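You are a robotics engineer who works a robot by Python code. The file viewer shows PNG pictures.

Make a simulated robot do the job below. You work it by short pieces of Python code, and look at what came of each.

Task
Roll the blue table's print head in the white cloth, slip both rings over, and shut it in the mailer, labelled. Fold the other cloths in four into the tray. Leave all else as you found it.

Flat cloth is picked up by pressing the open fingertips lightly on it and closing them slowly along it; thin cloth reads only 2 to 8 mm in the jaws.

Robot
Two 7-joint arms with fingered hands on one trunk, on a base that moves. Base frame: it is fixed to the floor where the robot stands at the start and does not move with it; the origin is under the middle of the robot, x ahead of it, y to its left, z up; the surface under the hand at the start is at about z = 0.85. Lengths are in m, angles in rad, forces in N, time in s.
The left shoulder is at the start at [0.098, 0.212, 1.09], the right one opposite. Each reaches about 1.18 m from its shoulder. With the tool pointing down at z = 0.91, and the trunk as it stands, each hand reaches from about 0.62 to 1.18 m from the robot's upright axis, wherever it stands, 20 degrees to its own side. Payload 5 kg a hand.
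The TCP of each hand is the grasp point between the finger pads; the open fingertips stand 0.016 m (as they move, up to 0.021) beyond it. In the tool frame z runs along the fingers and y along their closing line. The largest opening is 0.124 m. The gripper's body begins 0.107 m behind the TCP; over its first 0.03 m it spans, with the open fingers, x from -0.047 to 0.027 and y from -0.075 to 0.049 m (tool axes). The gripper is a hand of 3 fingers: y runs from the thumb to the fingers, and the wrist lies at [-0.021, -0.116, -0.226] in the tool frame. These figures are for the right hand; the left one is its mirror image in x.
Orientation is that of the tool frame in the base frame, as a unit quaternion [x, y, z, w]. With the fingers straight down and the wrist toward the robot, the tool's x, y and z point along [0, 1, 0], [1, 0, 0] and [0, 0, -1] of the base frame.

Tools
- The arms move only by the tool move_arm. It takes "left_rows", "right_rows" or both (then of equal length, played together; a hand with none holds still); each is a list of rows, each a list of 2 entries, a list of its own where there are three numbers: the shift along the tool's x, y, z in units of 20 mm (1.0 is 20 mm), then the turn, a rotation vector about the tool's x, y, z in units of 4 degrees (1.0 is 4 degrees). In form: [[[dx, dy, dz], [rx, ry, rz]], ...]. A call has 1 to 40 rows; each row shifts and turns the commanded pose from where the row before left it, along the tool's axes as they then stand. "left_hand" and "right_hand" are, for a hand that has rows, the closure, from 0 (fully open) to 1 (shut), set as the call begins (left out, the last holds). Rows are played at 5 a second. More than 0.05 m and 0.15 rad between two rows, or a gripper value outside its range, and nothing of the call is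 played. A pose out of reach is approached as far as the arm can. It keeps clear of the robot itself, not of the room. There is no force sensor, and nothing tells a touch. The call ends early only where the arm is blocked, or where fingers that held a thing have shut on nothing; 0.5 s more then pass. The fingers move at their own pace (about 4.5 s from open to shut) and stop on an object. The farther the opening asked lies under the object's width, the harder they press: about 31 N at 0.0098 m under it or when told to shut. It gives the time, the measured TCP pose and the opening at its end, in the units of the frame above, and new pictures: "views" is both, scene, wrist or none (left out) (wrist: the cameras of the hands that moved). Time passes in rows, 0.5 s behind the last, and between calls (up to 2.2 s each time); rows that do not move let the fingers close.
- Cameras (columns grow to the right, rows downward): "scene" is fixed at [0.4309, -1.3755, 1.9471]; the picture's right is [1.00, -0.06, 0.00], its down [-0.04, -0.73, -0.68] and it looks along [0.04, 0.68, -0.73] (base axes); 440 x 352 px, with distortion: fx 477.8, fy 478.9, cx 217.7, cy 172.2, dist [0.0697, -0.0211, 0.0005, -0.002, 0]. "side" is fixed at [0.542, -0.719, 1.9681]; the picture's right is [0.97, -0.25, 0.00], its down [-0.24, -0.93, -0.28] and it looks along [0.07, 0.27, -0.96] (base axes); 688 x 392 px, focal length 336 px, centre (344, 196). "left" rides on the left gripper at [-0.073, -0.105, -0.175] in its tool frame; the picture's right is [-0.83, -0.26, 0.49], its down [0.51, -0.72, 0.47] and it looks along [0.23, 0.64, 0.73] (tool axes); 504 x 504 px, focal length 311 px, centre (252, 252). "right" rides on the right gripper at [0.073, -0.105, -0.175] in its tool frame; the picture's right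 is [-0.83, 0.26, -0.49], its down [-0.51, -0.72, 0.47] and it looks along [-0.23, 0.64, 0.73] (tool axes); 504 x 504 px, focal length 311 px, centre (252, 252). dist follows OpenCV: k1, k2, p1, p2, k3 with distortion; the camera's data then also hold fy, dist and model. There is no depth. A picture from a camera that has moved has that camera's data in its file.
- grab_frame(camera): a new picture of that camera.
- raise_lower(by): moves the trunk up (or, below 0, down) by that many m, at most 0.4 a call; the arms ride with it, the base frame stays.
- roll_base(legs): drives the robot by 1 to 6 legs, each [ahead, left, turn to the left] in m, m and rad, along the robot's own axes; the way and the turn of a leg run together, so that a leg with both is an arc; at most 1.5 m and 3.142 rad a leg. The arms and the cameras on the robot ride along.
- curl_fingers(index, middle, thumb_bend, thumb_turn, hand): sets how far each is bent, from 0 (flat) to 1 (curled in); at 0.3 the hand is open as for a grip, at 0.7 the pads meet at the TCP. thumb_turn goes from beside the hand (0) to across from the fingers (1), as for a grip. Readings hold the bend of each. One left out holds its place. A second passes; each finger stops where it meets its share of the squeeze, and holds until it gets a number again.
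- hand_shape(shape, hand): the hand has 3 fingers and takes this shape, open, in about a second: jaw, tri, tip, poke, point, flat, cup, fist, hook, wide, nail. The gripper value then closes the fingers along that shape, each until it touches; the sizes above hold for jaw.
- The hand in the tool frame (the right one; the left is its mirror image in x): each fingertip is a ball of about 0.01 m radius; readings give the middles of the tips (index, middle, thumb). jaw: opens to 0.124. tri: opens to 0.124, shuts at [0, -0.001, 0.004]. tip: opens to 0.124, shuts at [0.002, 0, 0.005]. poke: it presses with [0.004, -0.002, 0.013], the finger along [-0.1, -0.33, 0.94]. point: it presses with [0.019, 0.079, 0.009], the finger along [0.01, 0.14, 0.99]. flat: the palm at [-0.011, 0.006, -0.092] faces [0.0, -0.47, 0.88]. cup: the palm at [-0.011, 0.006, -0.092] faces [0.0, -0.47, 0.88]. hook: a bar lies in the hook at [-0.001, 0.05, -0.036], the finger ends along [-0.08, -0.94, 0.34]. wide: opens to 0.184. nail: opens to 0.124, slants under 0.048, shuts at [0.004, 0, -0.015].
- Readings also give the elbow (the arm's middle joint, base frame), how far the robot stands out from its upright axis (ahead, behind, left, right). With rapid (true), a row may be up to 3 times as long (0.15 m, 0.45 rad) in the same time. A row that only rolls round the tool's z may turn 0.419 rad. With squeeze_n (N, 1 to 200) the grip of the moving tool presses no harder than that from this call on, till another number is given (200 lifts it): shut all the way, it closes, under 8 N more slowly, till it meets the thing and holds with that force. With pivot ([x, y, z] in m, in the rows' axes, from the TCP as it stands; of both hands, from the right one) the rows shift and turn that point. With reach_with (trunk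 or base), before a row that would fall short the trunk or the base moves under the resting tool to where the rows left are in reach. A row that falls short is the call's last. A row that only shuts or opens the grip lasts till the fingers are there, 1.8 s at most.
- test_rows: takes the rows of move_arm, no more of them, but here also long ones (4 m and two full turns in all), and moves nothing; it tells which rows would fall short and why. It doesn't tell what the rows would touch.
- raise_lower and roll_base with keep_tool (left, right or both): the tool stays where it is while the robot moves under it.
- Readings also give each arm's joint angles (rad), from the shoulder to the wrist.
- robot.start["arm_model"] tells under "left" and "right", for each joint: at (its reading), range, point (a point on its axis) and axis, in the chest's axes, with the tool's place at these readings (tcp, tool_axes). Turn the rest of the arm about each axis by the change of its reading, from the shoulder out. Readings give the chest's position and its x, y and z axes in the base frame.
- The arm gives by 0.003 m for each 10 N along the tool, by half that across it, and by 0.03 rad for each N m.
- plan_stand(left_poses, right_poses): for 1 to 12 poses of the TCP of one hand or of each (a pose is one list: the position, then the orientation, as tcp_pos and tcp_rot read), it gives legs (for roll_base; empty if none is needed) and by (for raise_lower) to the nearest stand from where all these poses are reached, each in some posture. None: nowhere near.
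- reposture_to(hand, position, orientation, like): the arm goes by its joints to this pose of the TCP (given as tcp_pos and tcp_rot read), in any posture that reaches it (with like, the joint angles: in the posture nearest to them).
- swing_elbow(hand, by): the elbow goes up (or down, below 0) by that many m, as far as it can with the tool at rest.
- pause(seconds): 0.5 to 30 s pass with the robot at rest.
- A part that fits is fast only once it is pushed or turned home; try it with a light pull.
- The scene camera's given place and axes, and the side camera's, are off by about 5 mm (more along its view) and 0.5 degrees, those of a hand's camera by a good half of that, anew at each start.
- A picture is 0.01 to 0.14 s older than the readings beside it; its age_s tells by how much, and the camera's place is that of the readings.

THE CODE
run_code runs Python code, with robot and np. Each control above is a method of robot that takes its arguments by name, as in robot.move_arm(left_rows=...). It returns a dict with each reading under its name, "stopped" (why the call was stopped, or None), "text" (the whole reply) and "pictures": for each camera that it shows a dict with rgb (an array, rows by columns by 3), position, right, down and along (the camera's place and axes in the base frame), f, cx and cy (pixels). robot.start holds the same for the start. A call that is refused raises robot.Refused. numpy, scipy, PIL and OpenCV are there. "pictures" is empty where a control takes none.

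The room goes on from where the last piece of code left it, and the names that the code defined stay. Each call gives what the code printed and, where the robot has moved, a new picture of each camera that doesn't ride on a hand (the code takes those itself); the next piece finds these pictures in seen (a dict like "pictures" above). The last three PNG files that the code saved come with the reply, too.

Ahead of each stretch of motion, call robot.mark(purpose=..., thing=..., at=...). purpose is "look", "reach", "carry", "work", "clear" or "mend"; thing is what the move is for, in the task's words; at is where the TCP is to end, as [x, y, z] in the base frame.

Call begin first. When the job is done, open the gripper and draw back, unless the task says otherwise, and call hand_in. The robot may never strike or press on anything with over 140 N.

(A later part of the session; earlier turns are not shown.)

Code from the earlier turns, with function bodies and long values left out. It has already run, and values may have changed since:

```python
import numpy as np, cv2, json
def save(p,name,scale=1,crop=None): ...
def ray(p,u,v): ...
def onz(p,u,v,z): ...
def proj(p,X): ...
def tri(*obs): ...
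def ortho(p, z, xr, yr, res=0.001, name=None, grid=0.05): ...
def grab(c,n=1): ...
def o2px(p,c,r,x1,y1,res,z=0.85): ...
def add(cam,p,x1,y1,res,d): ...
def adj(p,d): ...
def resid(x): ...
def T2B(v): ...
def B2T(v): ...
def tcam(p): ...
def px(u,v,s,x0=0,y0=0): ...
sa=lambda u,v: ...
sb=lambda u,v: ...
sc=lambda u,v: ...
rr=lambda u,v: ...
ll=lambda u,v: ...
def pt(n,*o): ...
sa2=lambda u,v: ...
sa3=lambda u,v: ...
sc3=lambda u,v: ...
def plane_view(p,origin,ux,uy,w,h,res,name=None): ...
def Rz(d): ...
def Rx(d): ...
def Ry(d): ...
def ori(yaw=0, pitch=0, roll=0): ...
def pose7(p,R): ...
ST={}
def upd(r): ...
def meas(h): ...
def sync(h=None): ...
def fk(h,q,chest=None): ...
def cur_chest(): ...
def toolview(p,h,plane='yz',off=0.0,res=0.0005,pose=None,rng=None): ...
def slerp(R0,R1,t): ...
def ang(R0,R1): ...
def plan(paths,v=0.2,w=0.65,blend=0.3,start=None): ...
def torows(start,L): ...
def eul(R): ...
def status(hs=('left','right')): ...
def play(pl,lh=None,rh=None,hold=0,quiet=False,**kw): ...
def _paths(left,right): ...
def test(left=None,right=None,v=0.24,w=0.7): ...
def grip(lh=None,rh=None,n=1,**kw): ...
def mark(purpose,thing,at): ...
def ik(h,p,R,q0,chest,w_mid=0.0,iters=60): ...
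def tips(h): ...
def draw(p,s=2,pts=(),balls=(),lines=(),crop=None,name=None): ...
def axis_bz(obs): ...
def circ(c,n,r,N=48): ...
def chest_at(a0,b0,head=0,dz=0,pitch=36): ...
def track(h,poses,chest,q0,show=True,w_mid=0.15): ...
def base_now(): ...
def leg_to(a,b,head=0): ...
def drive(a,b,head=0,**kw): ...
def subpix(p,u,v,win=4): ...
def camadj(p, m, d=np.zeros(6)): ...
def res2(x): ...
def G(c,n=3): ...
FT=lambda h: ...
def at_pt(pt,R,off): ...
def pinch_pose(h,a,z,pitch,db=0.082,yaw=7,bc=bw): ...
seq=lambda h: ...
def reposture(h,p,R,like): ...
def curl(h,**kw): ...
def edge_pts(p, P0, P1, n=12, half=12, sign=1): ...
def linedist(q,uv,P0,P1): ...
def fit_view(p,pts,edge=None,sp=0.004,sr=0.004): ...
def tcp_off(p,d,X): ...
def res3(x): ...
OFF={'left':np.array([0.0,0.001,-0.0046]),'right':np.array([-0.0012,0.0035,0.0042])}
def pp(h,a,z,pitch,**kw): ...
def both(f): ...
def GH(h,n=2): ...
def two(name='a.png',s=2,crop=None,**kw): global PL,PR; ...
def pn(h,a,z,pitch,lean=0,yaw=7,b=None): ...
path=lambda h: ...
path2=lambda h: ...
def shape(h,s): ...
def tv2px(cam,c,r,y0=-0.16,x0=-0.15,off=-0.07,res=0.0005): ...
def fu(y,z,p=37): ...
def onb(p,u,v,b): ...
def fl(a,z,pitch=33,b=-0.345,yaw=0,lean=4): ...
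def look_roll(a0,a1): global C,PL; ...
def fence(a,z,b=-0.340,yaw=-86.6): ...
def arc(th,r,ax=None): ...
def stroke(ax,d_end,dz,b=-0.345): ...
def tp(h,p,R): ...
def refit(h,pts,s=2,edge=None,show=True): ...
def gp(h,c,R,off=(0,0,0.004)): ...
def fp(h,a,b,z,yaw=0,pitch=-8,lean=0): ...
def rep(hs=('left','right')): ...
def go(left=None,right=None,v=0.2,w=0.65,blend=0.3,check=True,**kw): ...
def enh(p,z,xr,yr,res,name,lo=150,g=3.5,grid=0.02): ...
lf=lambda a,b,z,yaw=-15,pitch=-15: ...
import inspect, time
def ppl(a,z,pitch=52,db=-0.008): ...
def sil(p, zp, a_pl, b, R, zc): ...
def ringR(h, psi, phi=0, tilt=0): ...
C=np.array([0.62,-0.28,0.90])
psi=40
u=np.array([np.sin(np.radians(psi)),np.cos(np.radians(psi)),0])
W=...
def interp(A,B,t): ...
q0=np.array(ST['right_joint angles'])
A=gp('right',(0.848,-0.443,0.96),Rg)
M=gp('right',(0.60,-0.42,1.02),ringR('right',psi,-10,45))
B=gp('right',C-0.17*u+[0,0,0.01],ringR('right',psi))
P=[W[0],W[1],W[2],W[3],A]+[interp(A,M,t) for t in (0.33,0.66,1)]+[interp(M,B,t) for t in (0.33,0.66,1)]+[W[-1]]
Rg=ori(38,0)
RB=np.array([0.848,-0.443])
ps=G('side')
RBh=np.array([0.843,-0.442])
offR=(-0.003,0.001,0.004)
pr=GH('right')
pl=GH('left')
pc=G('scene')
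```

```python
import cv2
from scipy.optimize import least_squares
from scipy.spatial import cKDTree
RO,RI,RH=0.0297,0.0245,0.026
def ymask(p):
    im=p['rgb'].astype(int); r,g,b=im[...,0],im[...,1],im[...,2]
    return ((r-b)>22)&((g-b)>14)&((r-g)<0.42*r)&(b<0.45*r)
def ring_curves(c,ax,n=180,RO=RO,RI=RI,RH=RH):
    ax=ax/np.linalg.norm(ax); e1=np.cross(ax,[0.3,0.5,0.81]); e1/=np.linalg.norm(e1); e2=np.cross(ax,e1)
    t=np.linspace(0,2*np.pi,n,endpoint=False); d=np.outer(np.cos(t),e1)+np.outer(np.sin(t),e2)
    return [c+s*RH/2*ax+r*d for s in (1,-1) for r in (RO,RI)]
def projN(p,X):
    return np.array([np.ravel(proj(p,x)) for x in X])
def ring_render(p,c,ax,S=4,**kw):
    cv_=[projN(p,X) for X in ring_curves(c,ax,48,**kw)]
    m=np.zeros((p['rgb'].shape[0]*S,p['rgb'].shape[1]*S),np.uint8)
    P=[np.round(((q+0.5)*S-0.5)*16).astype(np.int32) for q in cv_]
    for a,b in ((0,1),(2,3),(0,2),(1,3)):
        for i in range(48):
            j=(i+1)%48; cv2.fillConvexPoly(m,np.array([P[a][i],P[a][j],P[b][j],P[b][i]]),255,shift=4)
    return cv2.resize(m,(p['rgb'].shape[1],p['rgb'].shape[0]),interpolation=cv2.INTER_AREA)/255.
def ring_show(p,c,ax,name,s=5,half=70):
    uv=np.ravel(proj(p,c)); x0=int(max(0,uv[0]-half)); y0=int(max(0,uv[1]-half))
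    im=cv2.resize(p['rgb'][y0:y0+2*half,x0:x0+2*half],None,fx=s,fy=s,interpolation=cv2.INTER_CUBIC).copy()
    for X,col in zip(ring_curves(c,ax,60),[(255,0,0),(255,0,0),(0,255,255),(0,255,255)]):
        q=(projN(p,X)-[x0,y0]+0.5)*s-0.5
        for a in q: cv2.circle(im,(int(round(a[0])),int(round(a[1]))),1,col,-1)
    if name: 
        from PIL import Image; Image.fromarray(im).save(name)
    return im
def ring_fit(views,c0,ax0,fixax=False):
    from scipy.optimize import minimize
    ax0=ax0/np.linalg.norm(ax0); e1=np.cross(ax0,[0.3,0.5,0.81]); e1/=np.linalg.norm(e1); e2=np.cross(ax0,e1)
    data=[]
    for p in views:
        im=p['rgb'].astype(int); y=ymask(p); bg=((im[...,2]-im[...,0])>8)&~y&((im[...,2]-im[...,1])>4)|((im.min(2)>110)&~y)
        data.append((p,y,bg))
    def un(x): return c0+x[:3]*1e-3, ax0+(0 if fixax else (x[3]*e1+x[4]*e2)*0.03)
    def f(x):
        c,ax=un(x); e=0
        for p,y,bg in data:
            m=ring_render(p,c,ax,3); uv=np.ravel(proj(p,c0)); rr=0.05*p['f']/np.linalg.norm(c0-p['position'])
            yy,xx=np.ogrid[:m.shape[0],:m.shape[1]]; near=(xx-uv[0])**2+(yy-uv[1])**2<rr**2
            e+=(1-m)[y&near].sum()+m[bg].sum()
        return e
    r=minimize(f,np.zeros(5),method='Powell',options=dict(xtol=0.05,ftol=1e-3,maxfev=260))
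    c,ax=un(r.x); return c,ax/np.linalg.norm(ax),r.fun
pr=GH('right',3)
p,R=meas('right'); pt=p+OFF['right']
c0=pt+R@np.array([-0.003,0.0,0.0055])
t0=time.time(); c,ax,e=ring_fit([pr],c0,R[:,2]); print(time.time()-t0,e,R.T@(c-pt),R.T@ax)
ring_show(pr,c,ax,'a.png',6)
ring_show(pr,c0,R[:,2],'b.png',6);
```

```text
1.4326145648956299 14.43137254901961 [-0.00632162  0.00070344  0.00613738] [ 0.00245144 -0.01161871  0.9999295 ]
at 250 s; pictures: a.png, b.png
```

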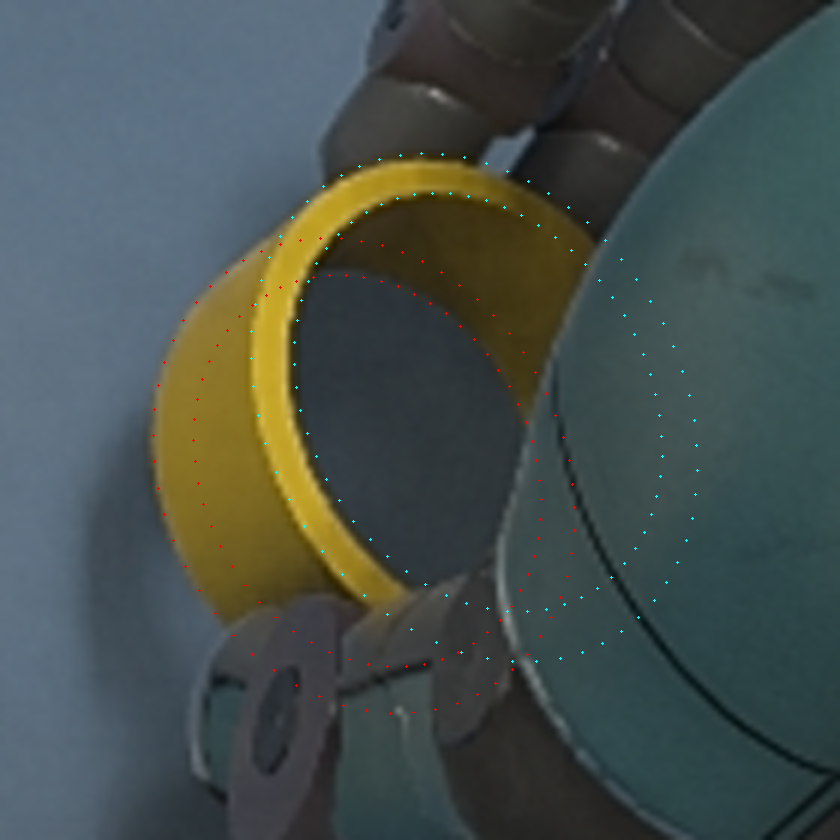

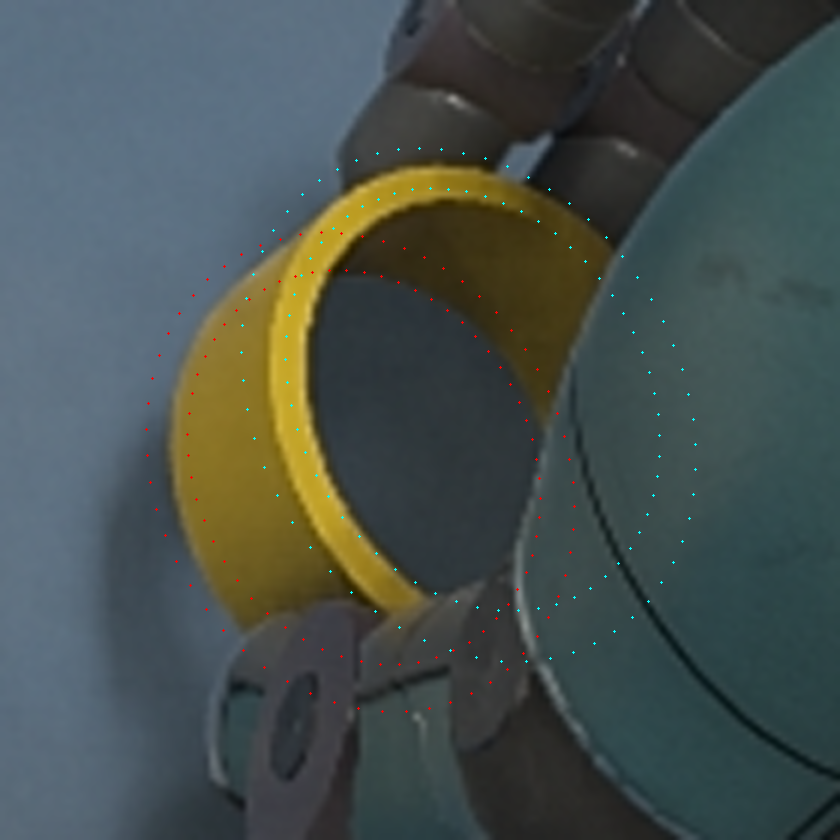

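```python
offR=np.array([-0.0063,0.0007,0.006])
C=np.array([0.62,-0.27,0.90])
A=gp('right',(0.83,-0.45,0.96),Rg,offR); M=gp('right',(0.60,-0.43,1.02),ringR('right',psi,-10,45),offR); B=gp('right',C-0.19*u+[0,0,0.01],ringR('right',psi),offR)
go(right=[A,M,B],v=0.22,w=0.65)
RL=ori(0,0)
mark('reach','roll (print head in the white cloth)',gp('left',(0.756,-0.3425,0.859),RL)[0])
go(left=[gp('left',(0.757,-0.325,0.96),RL),gp('left',(0.756,-0.3425,0.915),RL)],v=0.12,lh=0.42)
pl=GH('left'); save(pl,'a.png',2); enh(pl,0.8685,(0.68,0.84),(-0.50,-0.16),0.0003,'c.png',lo=60,g=1.6,grid=0.01)
pr=GH('right'); save(pr,'b.png',2)
print(tips('left')+OFF['left'])
```

```text
rows 20 t 254.8
right tcp [ 0.4943 -0.4221  0.9132] z=[0.64 0.77 0.  ] y=[ 0.77 -0.64 -0.  ] err mm [-0.4  1.1  1.1] deg 0.5 w 0.0482 q [0.88, 0.85, -0.866, 2.185, -0.677, -0.78, 3.012] elb [ 0.01 -0.88  0.88]
rows 7 t 256.5
left tcp [ 0.7562 -0.3438  0.9247] z=[ 0. -0. -1.] y=[1. 0. 0.] err mm [ 0.2 -0.3  1.1] deg 0.1 w 0.071 q [2.037, 0.321, -1.524, 1.213, 0.965, -1.178, 1.002] elb [ 0.33 -0.    1.15]
[[ 0.80097156 -0.35116209  0.91568316]
 [ 0.80085715 -0.32786252  0.91535639]
 [ 0.71006449 -0.34301905  0.91672455]]
at 257 s; pictures: scene, side, a.png, c.png, b.png
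```

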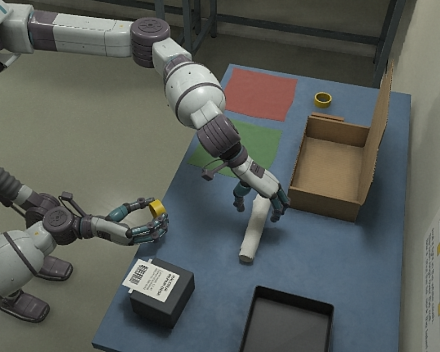

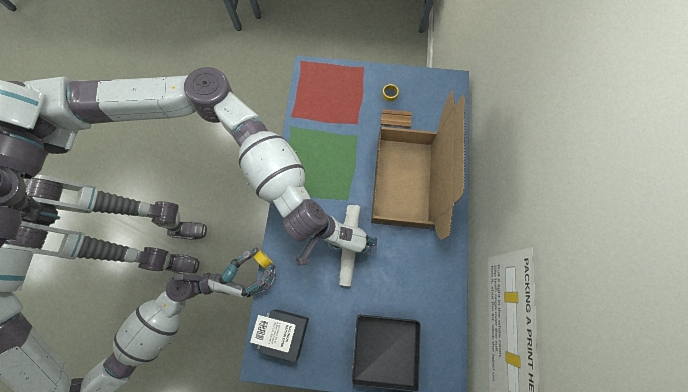

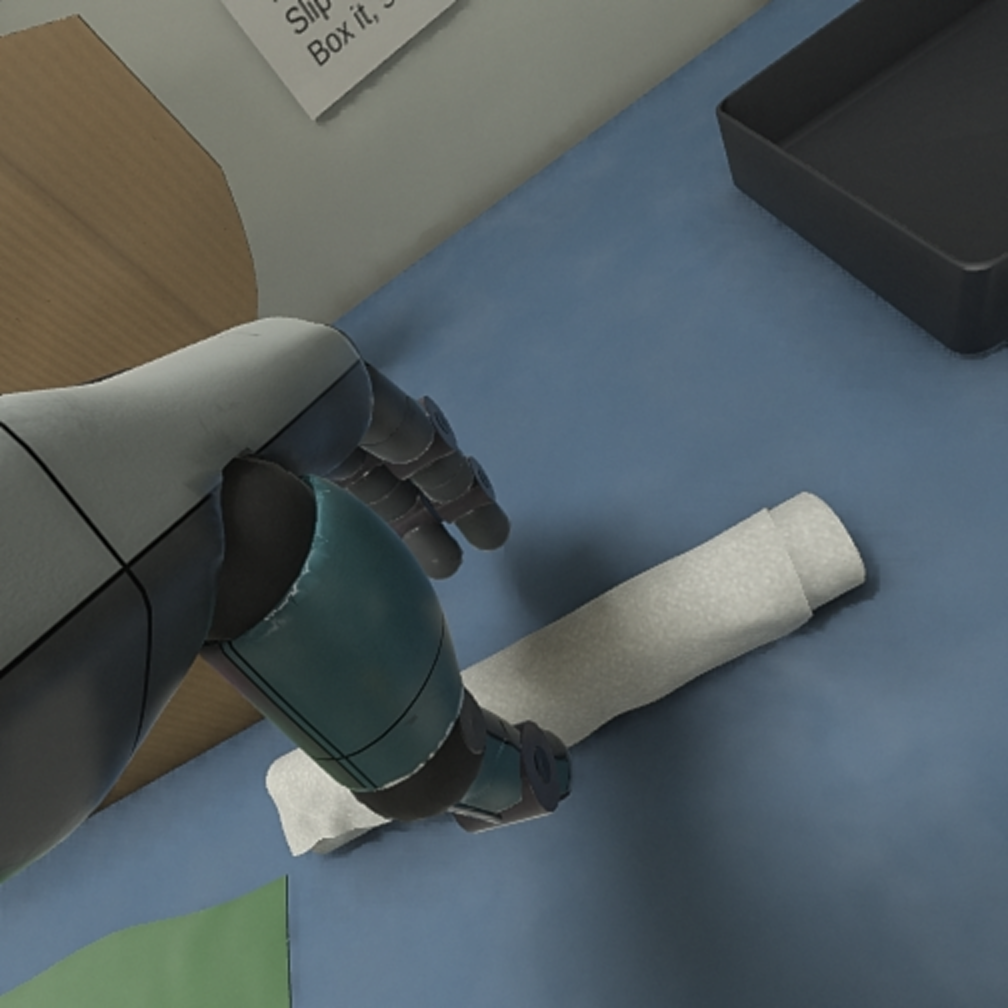

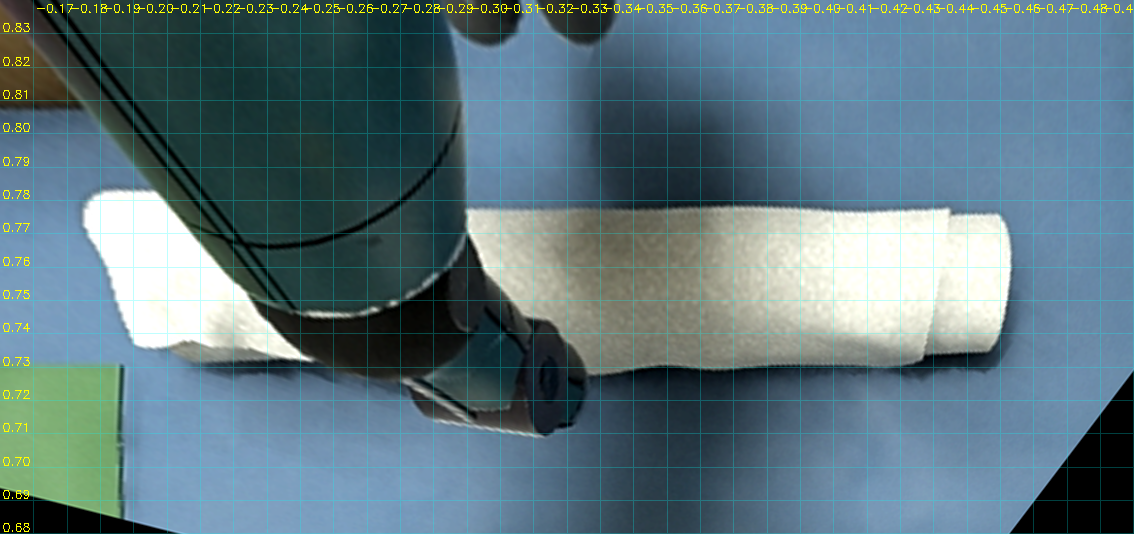

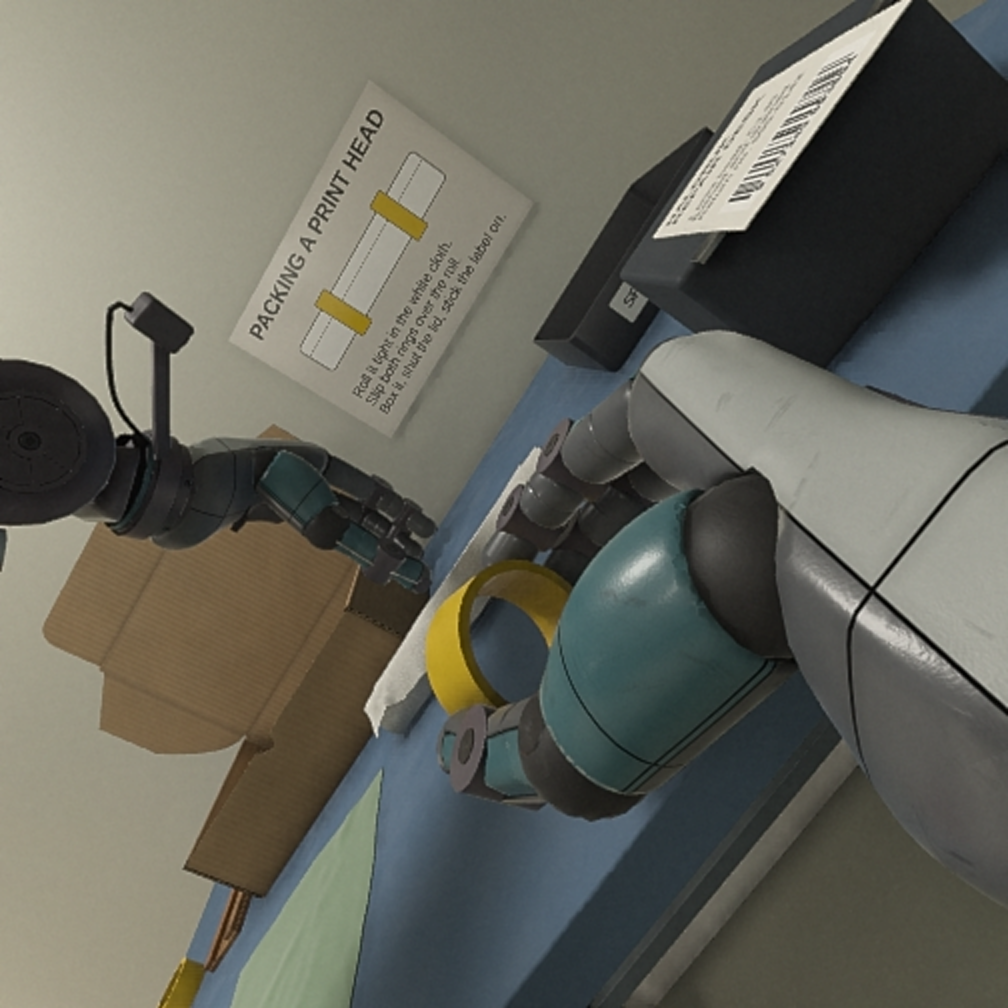

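```python
RL=ori(0,1); GC=np.array([0.755,-0.341,0.8585])
go(left=[gp('left',GC+[0,0,0.02],RL),gp('left',GC,RL)],v=0.06)
print(tips('left')+OFF['left'])
grip(lh=0.83,squeeze_n=22)
print(tips('left')+OFF['left'],ST['left_width'],ST['left_fingertips'])
pl=GH('left'); save(pl,'a.png',2); enh(pl,0.8685,(0.68,0.84),(-0.50,-0.16),0.0003,'c.png',lo=60,g=1.6,grid=0.01)
pc=G('scene'); save(pc,'b.png',8,crop=(210,170,310,280))
```

```text
rows 7 t 258.3
left tcp [ 0.755  -0.3422  0.8691] z=[ 0.02  0.   -1.  ] y=[1.   0.   0.02] err mm [ 0.1 -0.2  2. ] deg 0.3 w 0.0712 q [1.995, 0.323, -1.578, 1.216, 0.909, -1.11, 1.056] elb [ 0.33 -0.    1.13]
[[ 0.79991858 -0.34954089  0.86092765]
 [ 0.79980944 -0.32624031  0.86068054]
 [ 0.70813574 -0.34139719  0.85890765]]
rows 1 t 259.7
left tcp [ 0.7548 -0.3422  0.8694] z=[ 0.02  0.   -1.  ] y=[1.   0.   0.02] err mm [-0.1 -0.2  2.3] deg 0.2 w 0.0286 q [1.995, 0.323, -1.576, 1.215, 0.913, -1.112, 1.052] elb [ 0.33 -0.    1.13]
[[ 0.77749002 -0.34972644  0.86025236]
 [ 0.77857002 -0.32492649  0.86054509]
 [ 0.72597486 -0.3412612   0.86041759]] 0.0286 [[-0.0086, 0.0226, 0.0049], [0.0162, 0.0237, 0.0047], [-0.0001, -0.0289, 0.0039]]
at 261 s; pictures: scene, side, a.png, c.png, b.png
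```

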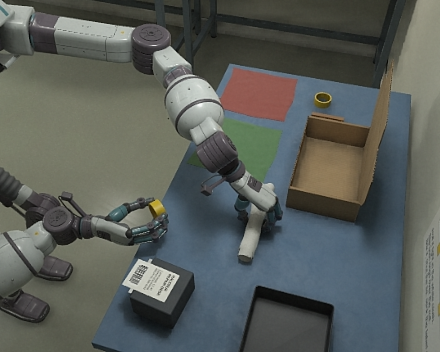

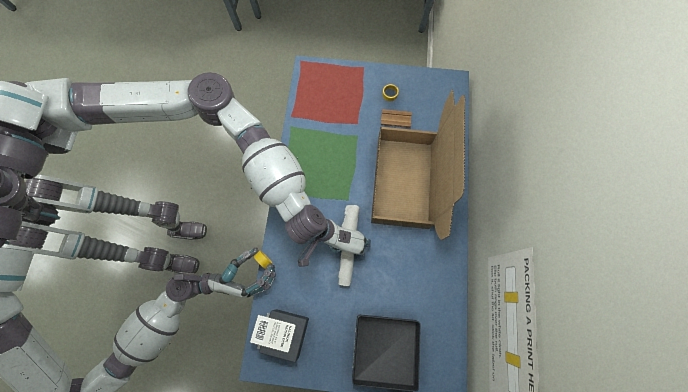

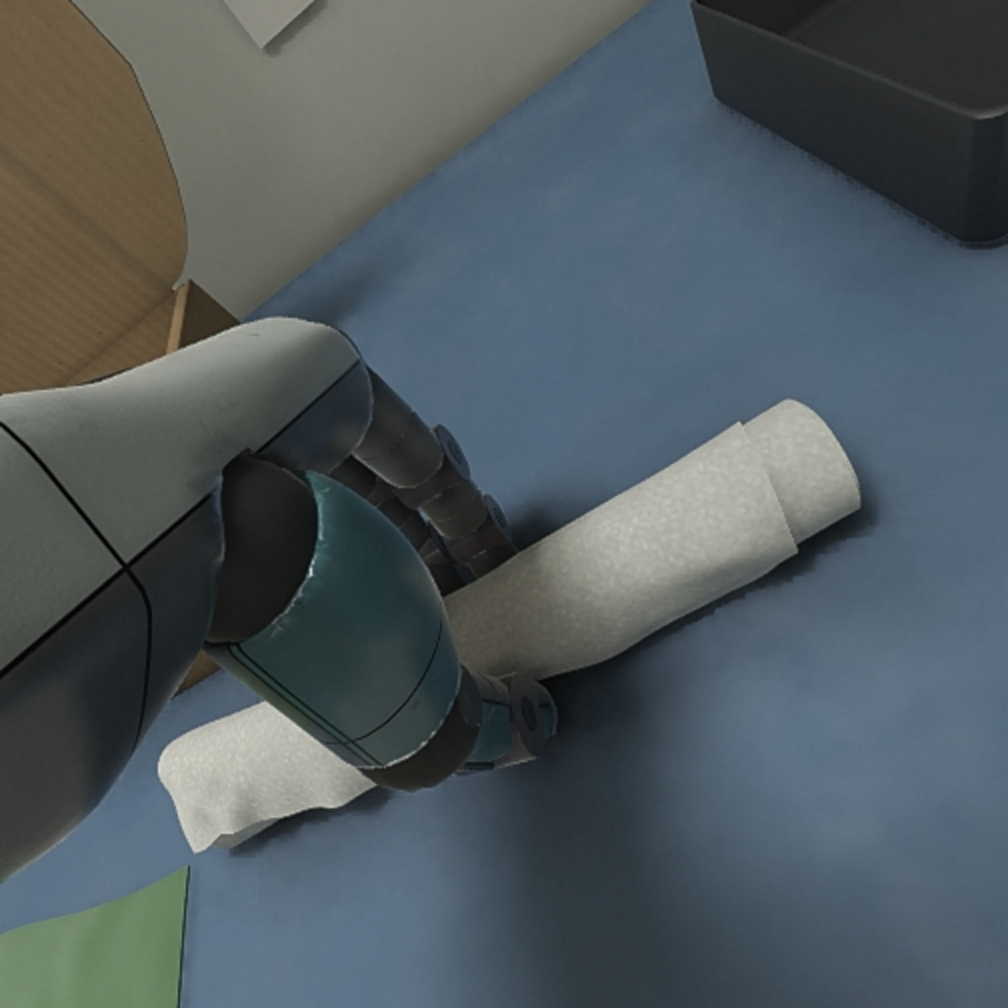

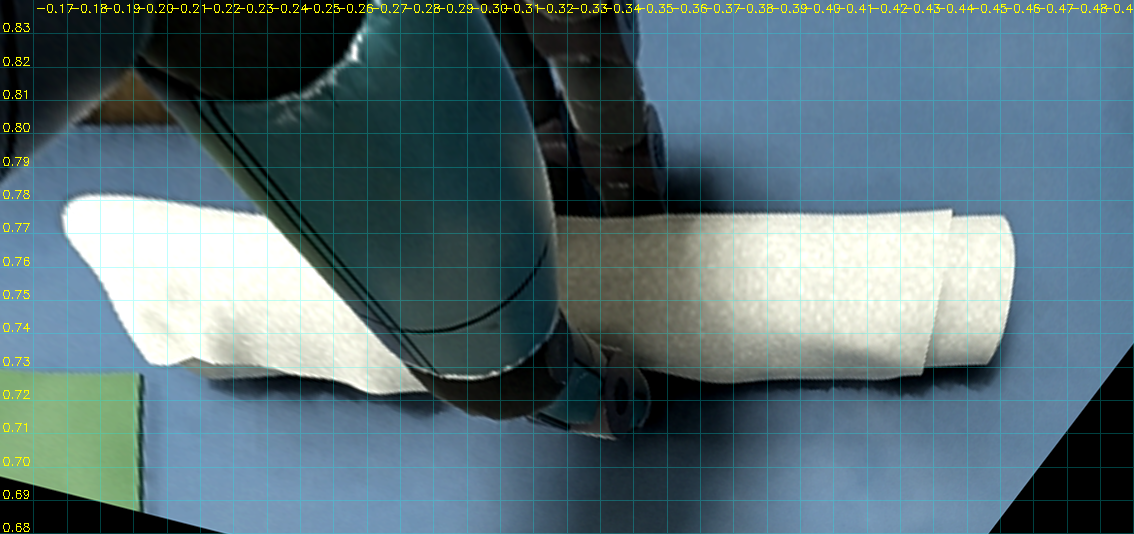

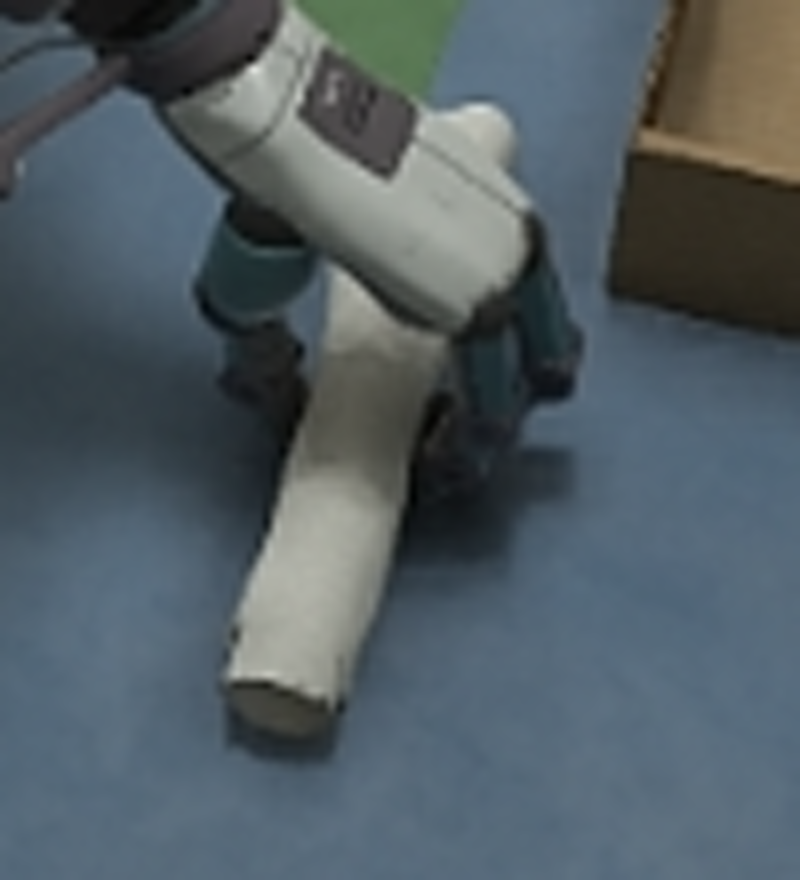

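```python
mark('carry','roll (print head in the white cloth)',gp('left',C,ori(-40,1))[0])
pl0=pl
go(left=[gp('left',GC+[0,0,0.013],RL)],v=0.025)
print(tips('left')+OFF['left'],ST['left_width'],ST['left_fingertips'])
pl=GH('left'); save(pl,'a.png',2)
pr=GH('right'); save(pr,'c.png',5,crop=(130,180,330,400))
pc=G('scene'); save(pc,'b.png',8,crop=(210,170,310,280))
```

```text
rows 5 t 263.1
left tcp [ 0.756  -0.3418  0.8809] z=[ 0.02  0.   -1.  ] y=[1.   0.   0.02] err mm [1.  0.2 0.8] deg 0.3 w 0.0278 q [2.004, 0.325, -1.566, 1.222, 0.916, -1.126, 1.047] elb [0.33 0.   1.13]
[[ 0.77897179 -0.34990461  0.87176346]
 [ 0.77974843 -0.3246049   0.87213994]
 [ 0.72634163 -0.34094105  0.87237307]] 0.0278 [[-0.0091, 0.0229, 0.005], [0.0162, 0.0237, 0.0047], [-0.0001, -0.0297, 0.0033]]
at 265 s; pictures: scene, side, a.png, c.png, b.png
```

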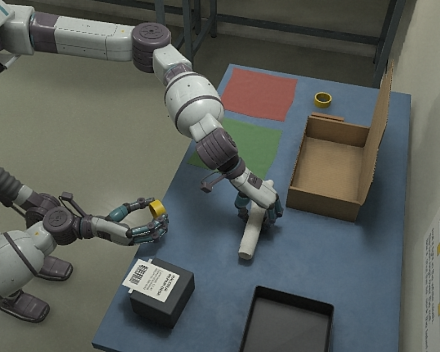

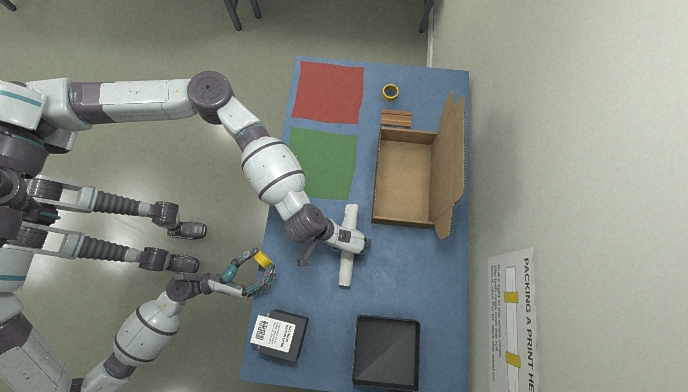

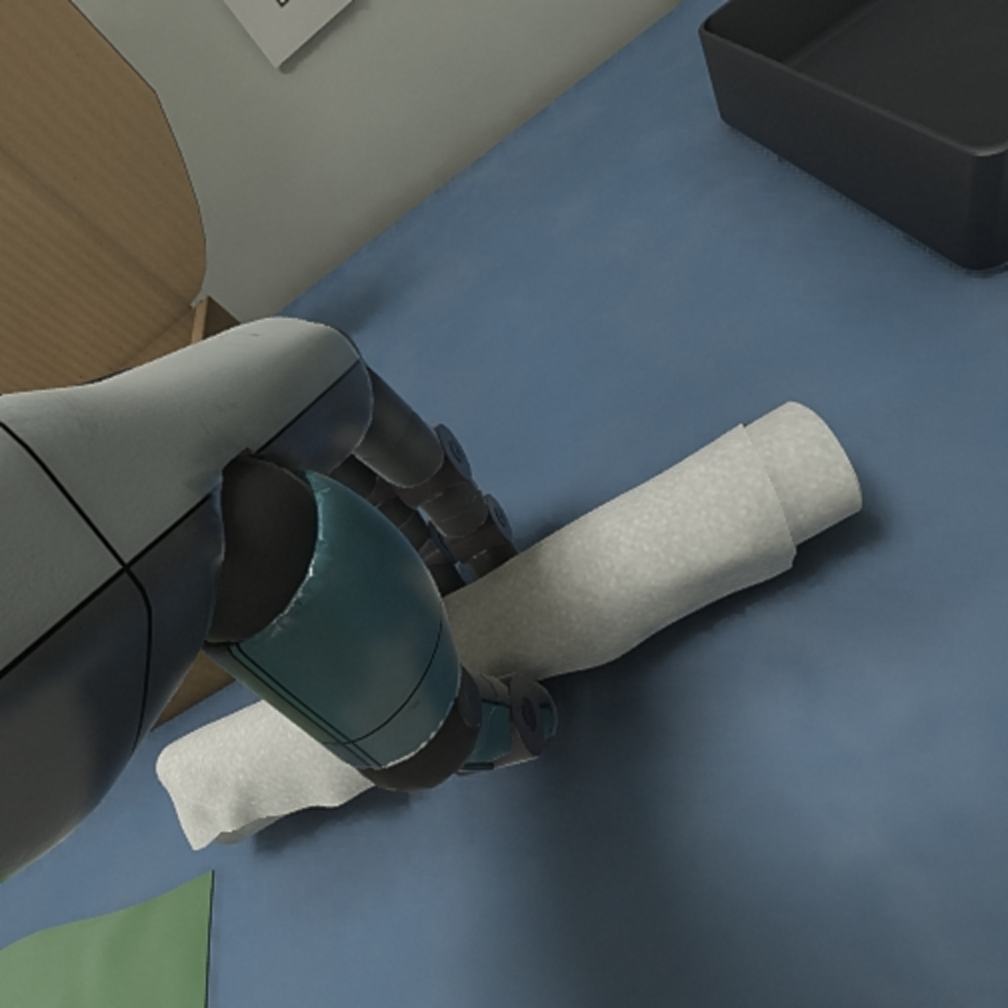

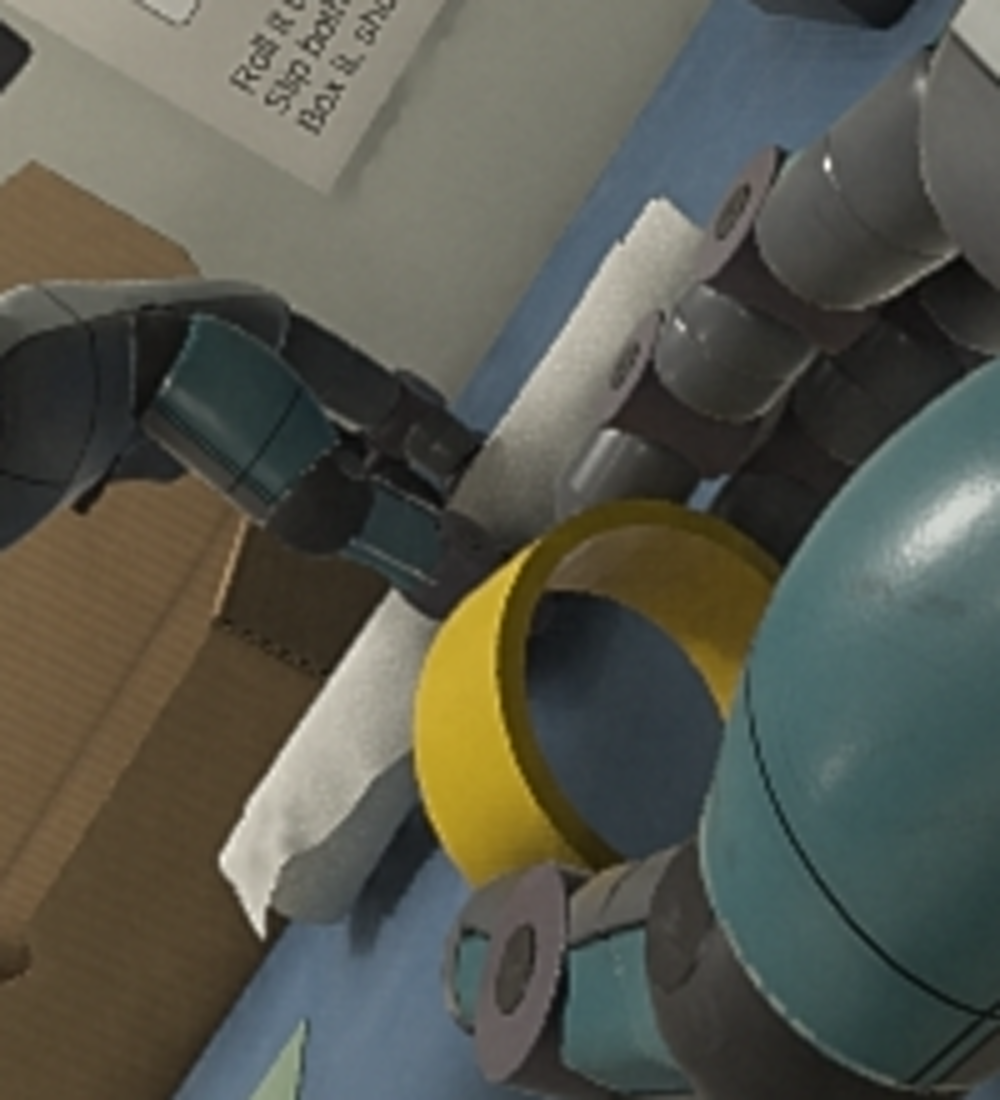

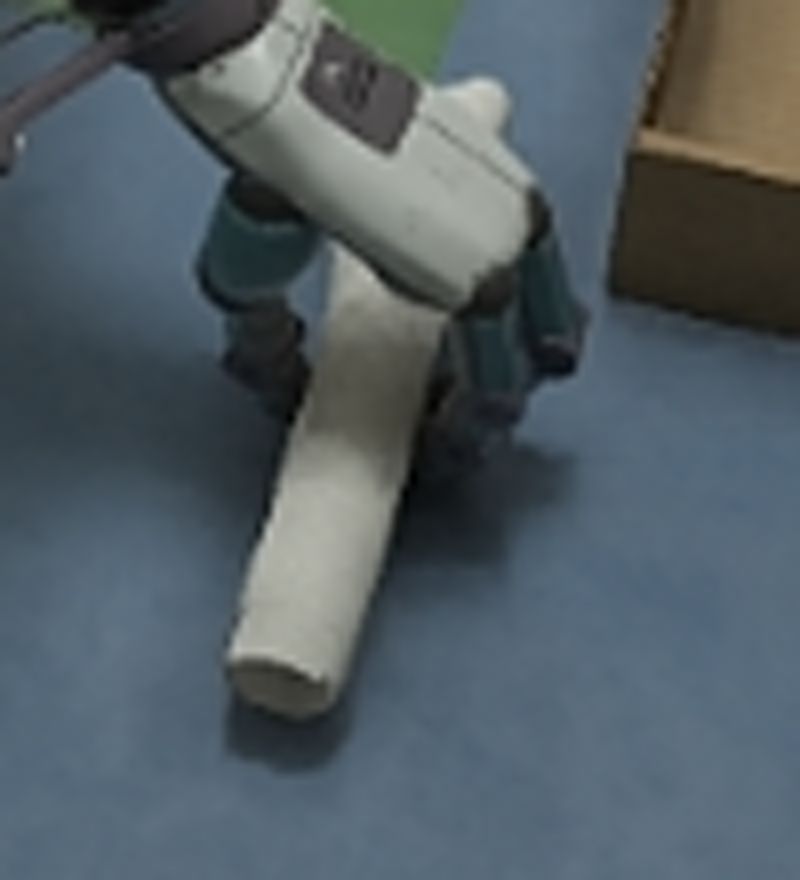

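```python
offL=np.array([0,-0.003,-0.004]); C=np.array([0.62,-0.27,0.905])
go(left=[gp('left',(0.745,-0.33,0.895),ori(-3,1),offL),gp('left',(0.68,-0.285,0.902),ori(-22,1),offL),gp('left',C,ori(-40,1),offL)],right=[gp('right',C-0.17*u,ringR('right',psi),offR)],v=0.07,w=0.35)
print(ST['left_width'],ST['left_fingertips'])
pl=GH('left'); save(pl,'a.png',2)
pr=GH('right'); save(pr,'c.png',2)
ps=G('side'); enh(ps,0.905,(0.44,0.76),(-0.50,-0.12),0.0004,'b.png',lo=30,g=1.3,grid=0.02)
```

```text
Traceback (most recent call last):
  File "code111", line 3, in <module>
    go(left=[gp('left',(0.745,-0.33,0.895),ori(-3,1),offL),gp('left',(0.68,-0.285,0.902),ori(-22,1),offL),gp('left',C,ori(-40,1),offL)],right=[gp('right',C-0.17*u,ringR('right',psi),offR)],v=0.07,w=0.35)
    ~~^^^^^^^^^^^^^^^^^^^^^^^^^^^^^^^^^^^^^^^^^^^^^^^^^^^^^^^^^^^^^^^^^^^^^^^^^^^^^^^^^^^^^^^^^^^^^^^^^^^^^^^^^^^^^^^^^^^^^^^^^^^^^^^^^^^^^^^^^^^^^^^^^^^^^^^^^^^^^^^^^^^^^^^^^^^^^^^^^^^^^^^^^^^^^^^^^^^^^
  File "code64", line 4, in go
    pl=plan(_paths(left,right),v,w,blend)
  File "code12", line 9, in plan
    dur=[max(max(np.linalg.norm(W[h][i+1][0]-W[h][i][0])/vs[i],ang(W[h][i][1],W[h][i+1][1])/w) for h in hs)+1e-6 for i in range(n)]
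         ~~~^^^^^^^^^^^^^^^^^^^^^^^^^^^^^^^^^^^^^^^^^^^^^^^^^^^^^^^^^^^^^^^^^^^^^^^^^^^^^^^^^^^^^^^^^^^^^^^
  File "code12", line 9, in <genexpr>
    dur=[max(max(np.linalg.norm(W[h][i+1][0]-W[h][i][0])/vs[i],ang(W[h][i][1],W[h][i+1][1])/w) for h in hs)+1e-6 for i in range(n)]
                                ~~~~^^^^^
IndexError: list index out of range
at 265 s; pictures: none, as the robot has not moved
```

```python
RR=ringR('right',psi)
go(left=[gp('left',(0.745,-0.33,0.895),ori(-3,1),offL),gp('left',(0.68,-0.285,0.902),ori(-22,1),offL),gp('left',C,ori(-40,1),offL)],right=[gp('right',C-0.187*u+[0,0,0.004],RR,offR),gp('right',C-0.178*u+[0,0,0.002],RR,offR),gp('right',C-0.168*u,RR,offR)],v=0.07,w=0.35)
print(ST['left_width'],ST['left_fingertips'])
pl=GH('left'); save(pl,'a.png',2)
pr=GH('right'); save(pr,'c.png',2)
ps=G('side'); enh(ps,0.905,(0.44,0.76),(-0.50,-0.12),0.0004,'b.png',lo=30,g=1.3,grid=0.02)
```

```text
rows 14 t 268.0
left tcp [ 0.6222 -0.2728  0.9067] z=[ 0.02 -0.02 -1.  ] y=[ 0.77 -0.64  0.02] err mm [-0.1  0.2  1. ] deg 0.4 w 0.0276 q [1.998, 0.695, -1.527, 1.649, 1.279, -0.908, 0.332] elb [0.26 0.16 1.14]
right tcp [ 0.5082 -0.4056  0.9081] z=[0.64 0.77 0.  ] y=[ 0.77 -0.64 -0.01] err mm [-0.7  0.7  1. ] deg 0.4 w 0.0492 q [0.66, 0.576, -0.538, 2.149, -0.501, -0.614, 2.578] elb [-0.05 -0.79  0.78]
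0.0276 [[-0.0077, 0.0225, 0.0051], [0.0162, 0.0237, 0.0047], [-0.0001, -0.0297, 0.0033]]
at 270 s; pictures: scene, side, a.png, c.png, b.png
```

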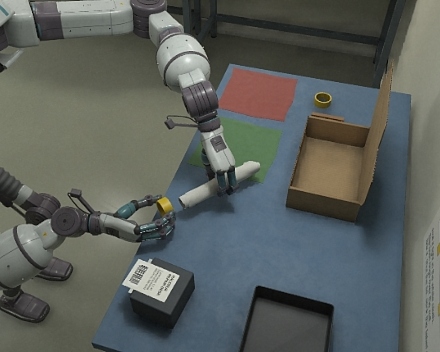

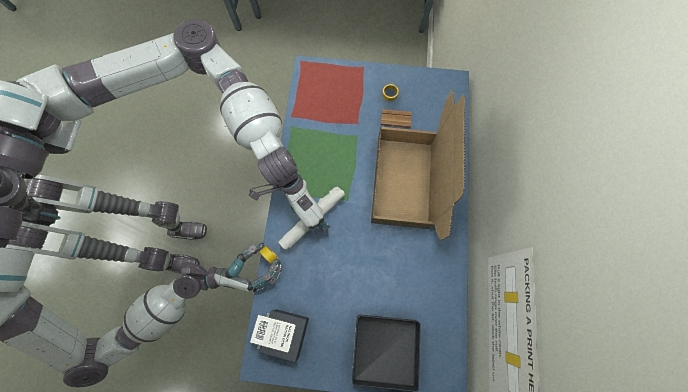

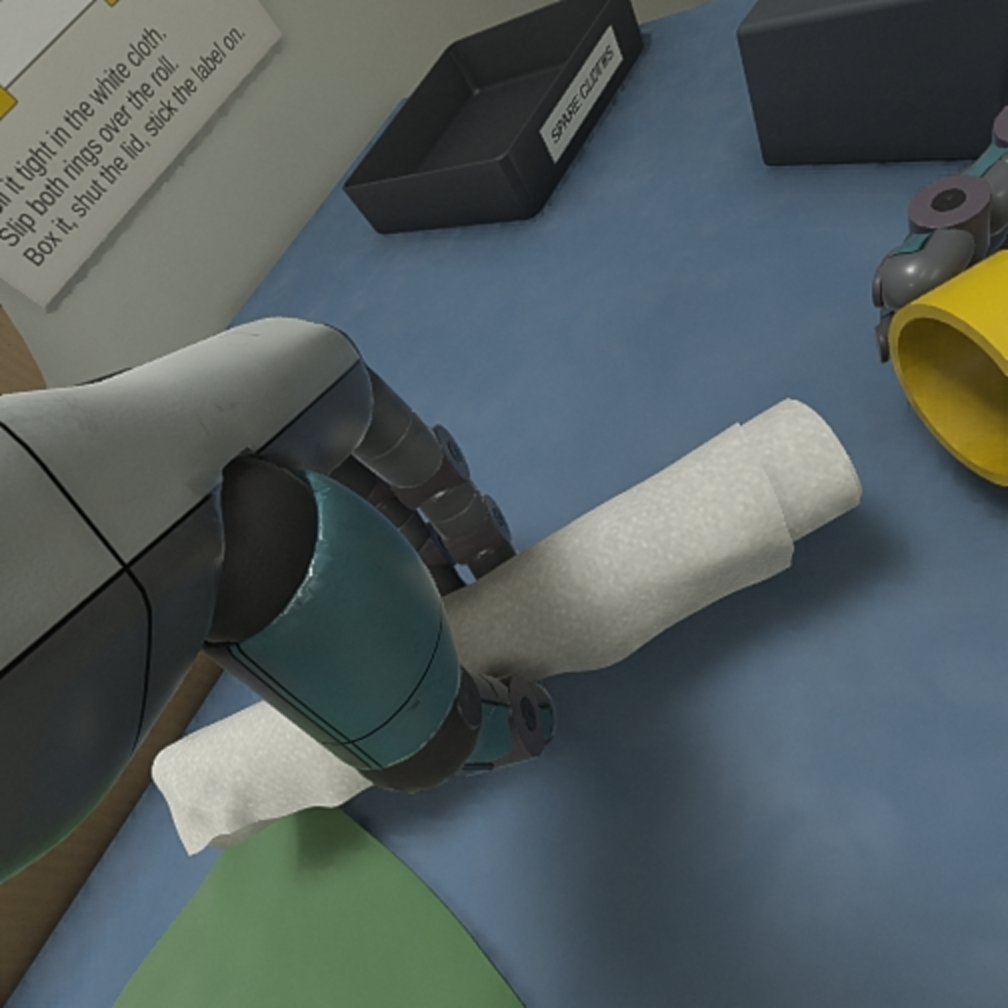

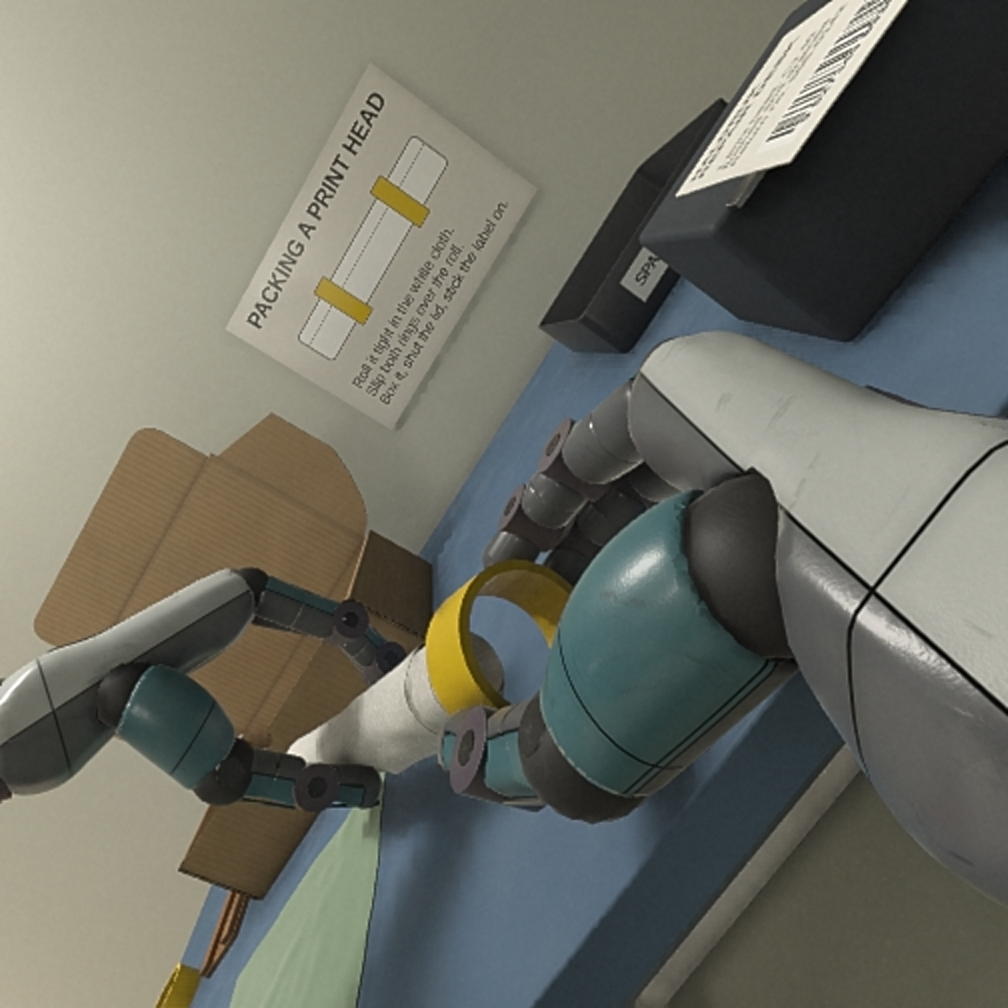

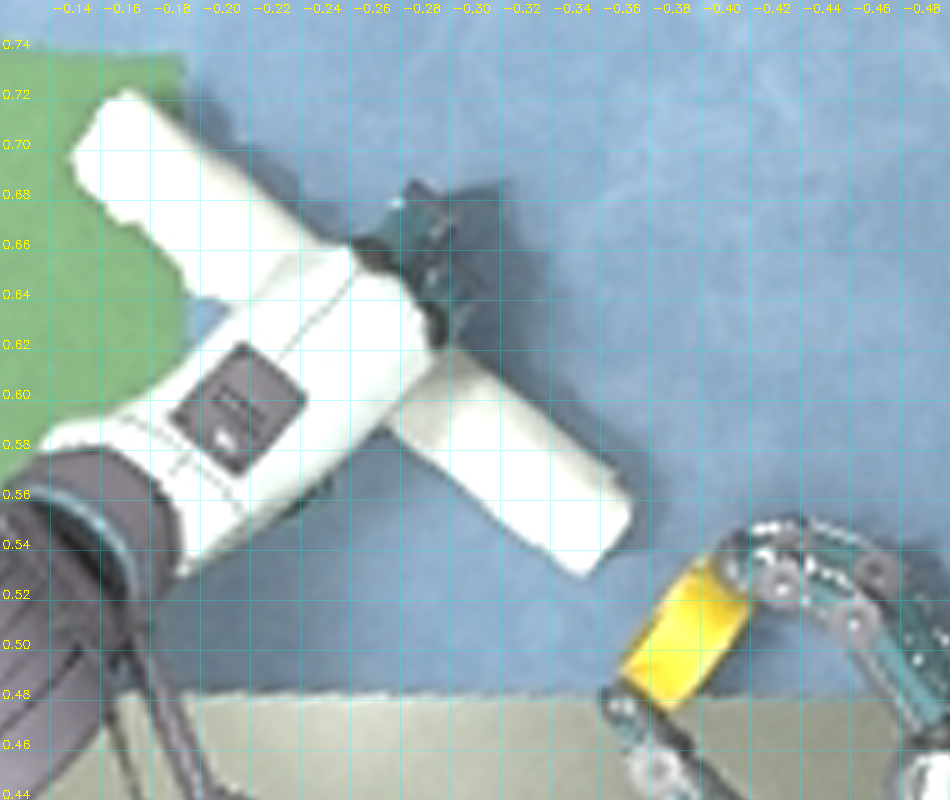

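```python
pl=GH('left',3); pr=GH('right',3); ps=G('side',4); pc=G('scene',4)
pL,RLm=meas('left'); pL=pL+OFF['left']; pRr,RRm=meas('right'); pRr=pRr+OFF['right']
cR=pRr+RRm@offR; print('ring by right arm',cR)
c,ax,e=ring_fit([pl],cR,RRm[:,2],fixax=True); print('left cam',c,e,(c-cR))
c2,ax2,e=ring_fit([ps,pc],cR,RRm[:,2],fixax=True); print('fixed cams',c2,e,(c2-cR))
c3,ax3,e=ring_fit([pl,ps,pc],cR,RRm[:,2],fixax=True); print('all',c3,e,(c3-cR))
def roll_pts(p0,R0,xs,r,yz=(-0.003,-0.004)):
    return [np.array([p0+R0@np.array([x,yz[0]+r*np.cos(t),yz[1]+r*np.sin(t)]) for t in np.linspace(0,2*np.pi,40,endpoint=False)]) for x in xs]
def overlay(p,curves,cols,centre,half,s):
    uv=np.ravel(proj(p,centre)); H_,W_=p['rgb'].shape[:2]
    x0=int(np.clip(uv[0]-half,0,W_-2*half)); y0=int(np.clip(uv[1]-half,0,H_-2*half))
    im=cv2.resize(p['rgb'][y0:y0+2*half,x0:x0+2*half],None,fx=s,fy=s,interpolation=cv2.INTER_CUBIC).copy()
    for X,col in zip(curves,cols):
        for a in (projN(p,X)-[x0,y0]+0.5)*s-0.5: cv2.circle(im,(int(round(a[0])),int(round(a[1]))),1,col,-1)
    return im
from PIL import Image
cur=roll_pts(pL,RLm,[-0.119,-0.09,-0.05],0.0197)+ring_curves(c3,ax3,50)
cols=[(255,0,255),(255,0,0),(255,0,0)]+[(0,255,255)]*4
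E=pL+RLm@np.array([-0.119,-0.003,-0.004]); print('end',E)
Image.fromarray(overlay(pl,cur,cols,E,130,4)).save('a.png')
Image.fromarray(overlay(pr,cur,cols,E,80,6)).save('b.png')
Image.fromarray(np.hstack([overlay(ps,cur,cols,E,30,14),overlay(pc,cur,cols,E,35,12)])).save('c.png')
```

```text
ring by right arm [ 0.51130455 -0.397922    0.90599781]
left cam [ 0.51049864 -0.39616598  0.90452285] 0.0 [-0.00080591  0.00175601 -0.00147496]
fixed cams [ 0.50549724 -0.39608354  0.91647548] 15.662745098039213 [-0.00580731  0.00183846  0.01047767]
all [ 0.50877258 -0.39358817  0.90721762] 26.992156862745098 [-0.00253197  0.00433382  0.00121981]
end [ 0.54367383 -0.36125816  0.90624527]
at 274 s; pictures: a.png, b.png, c.png
```

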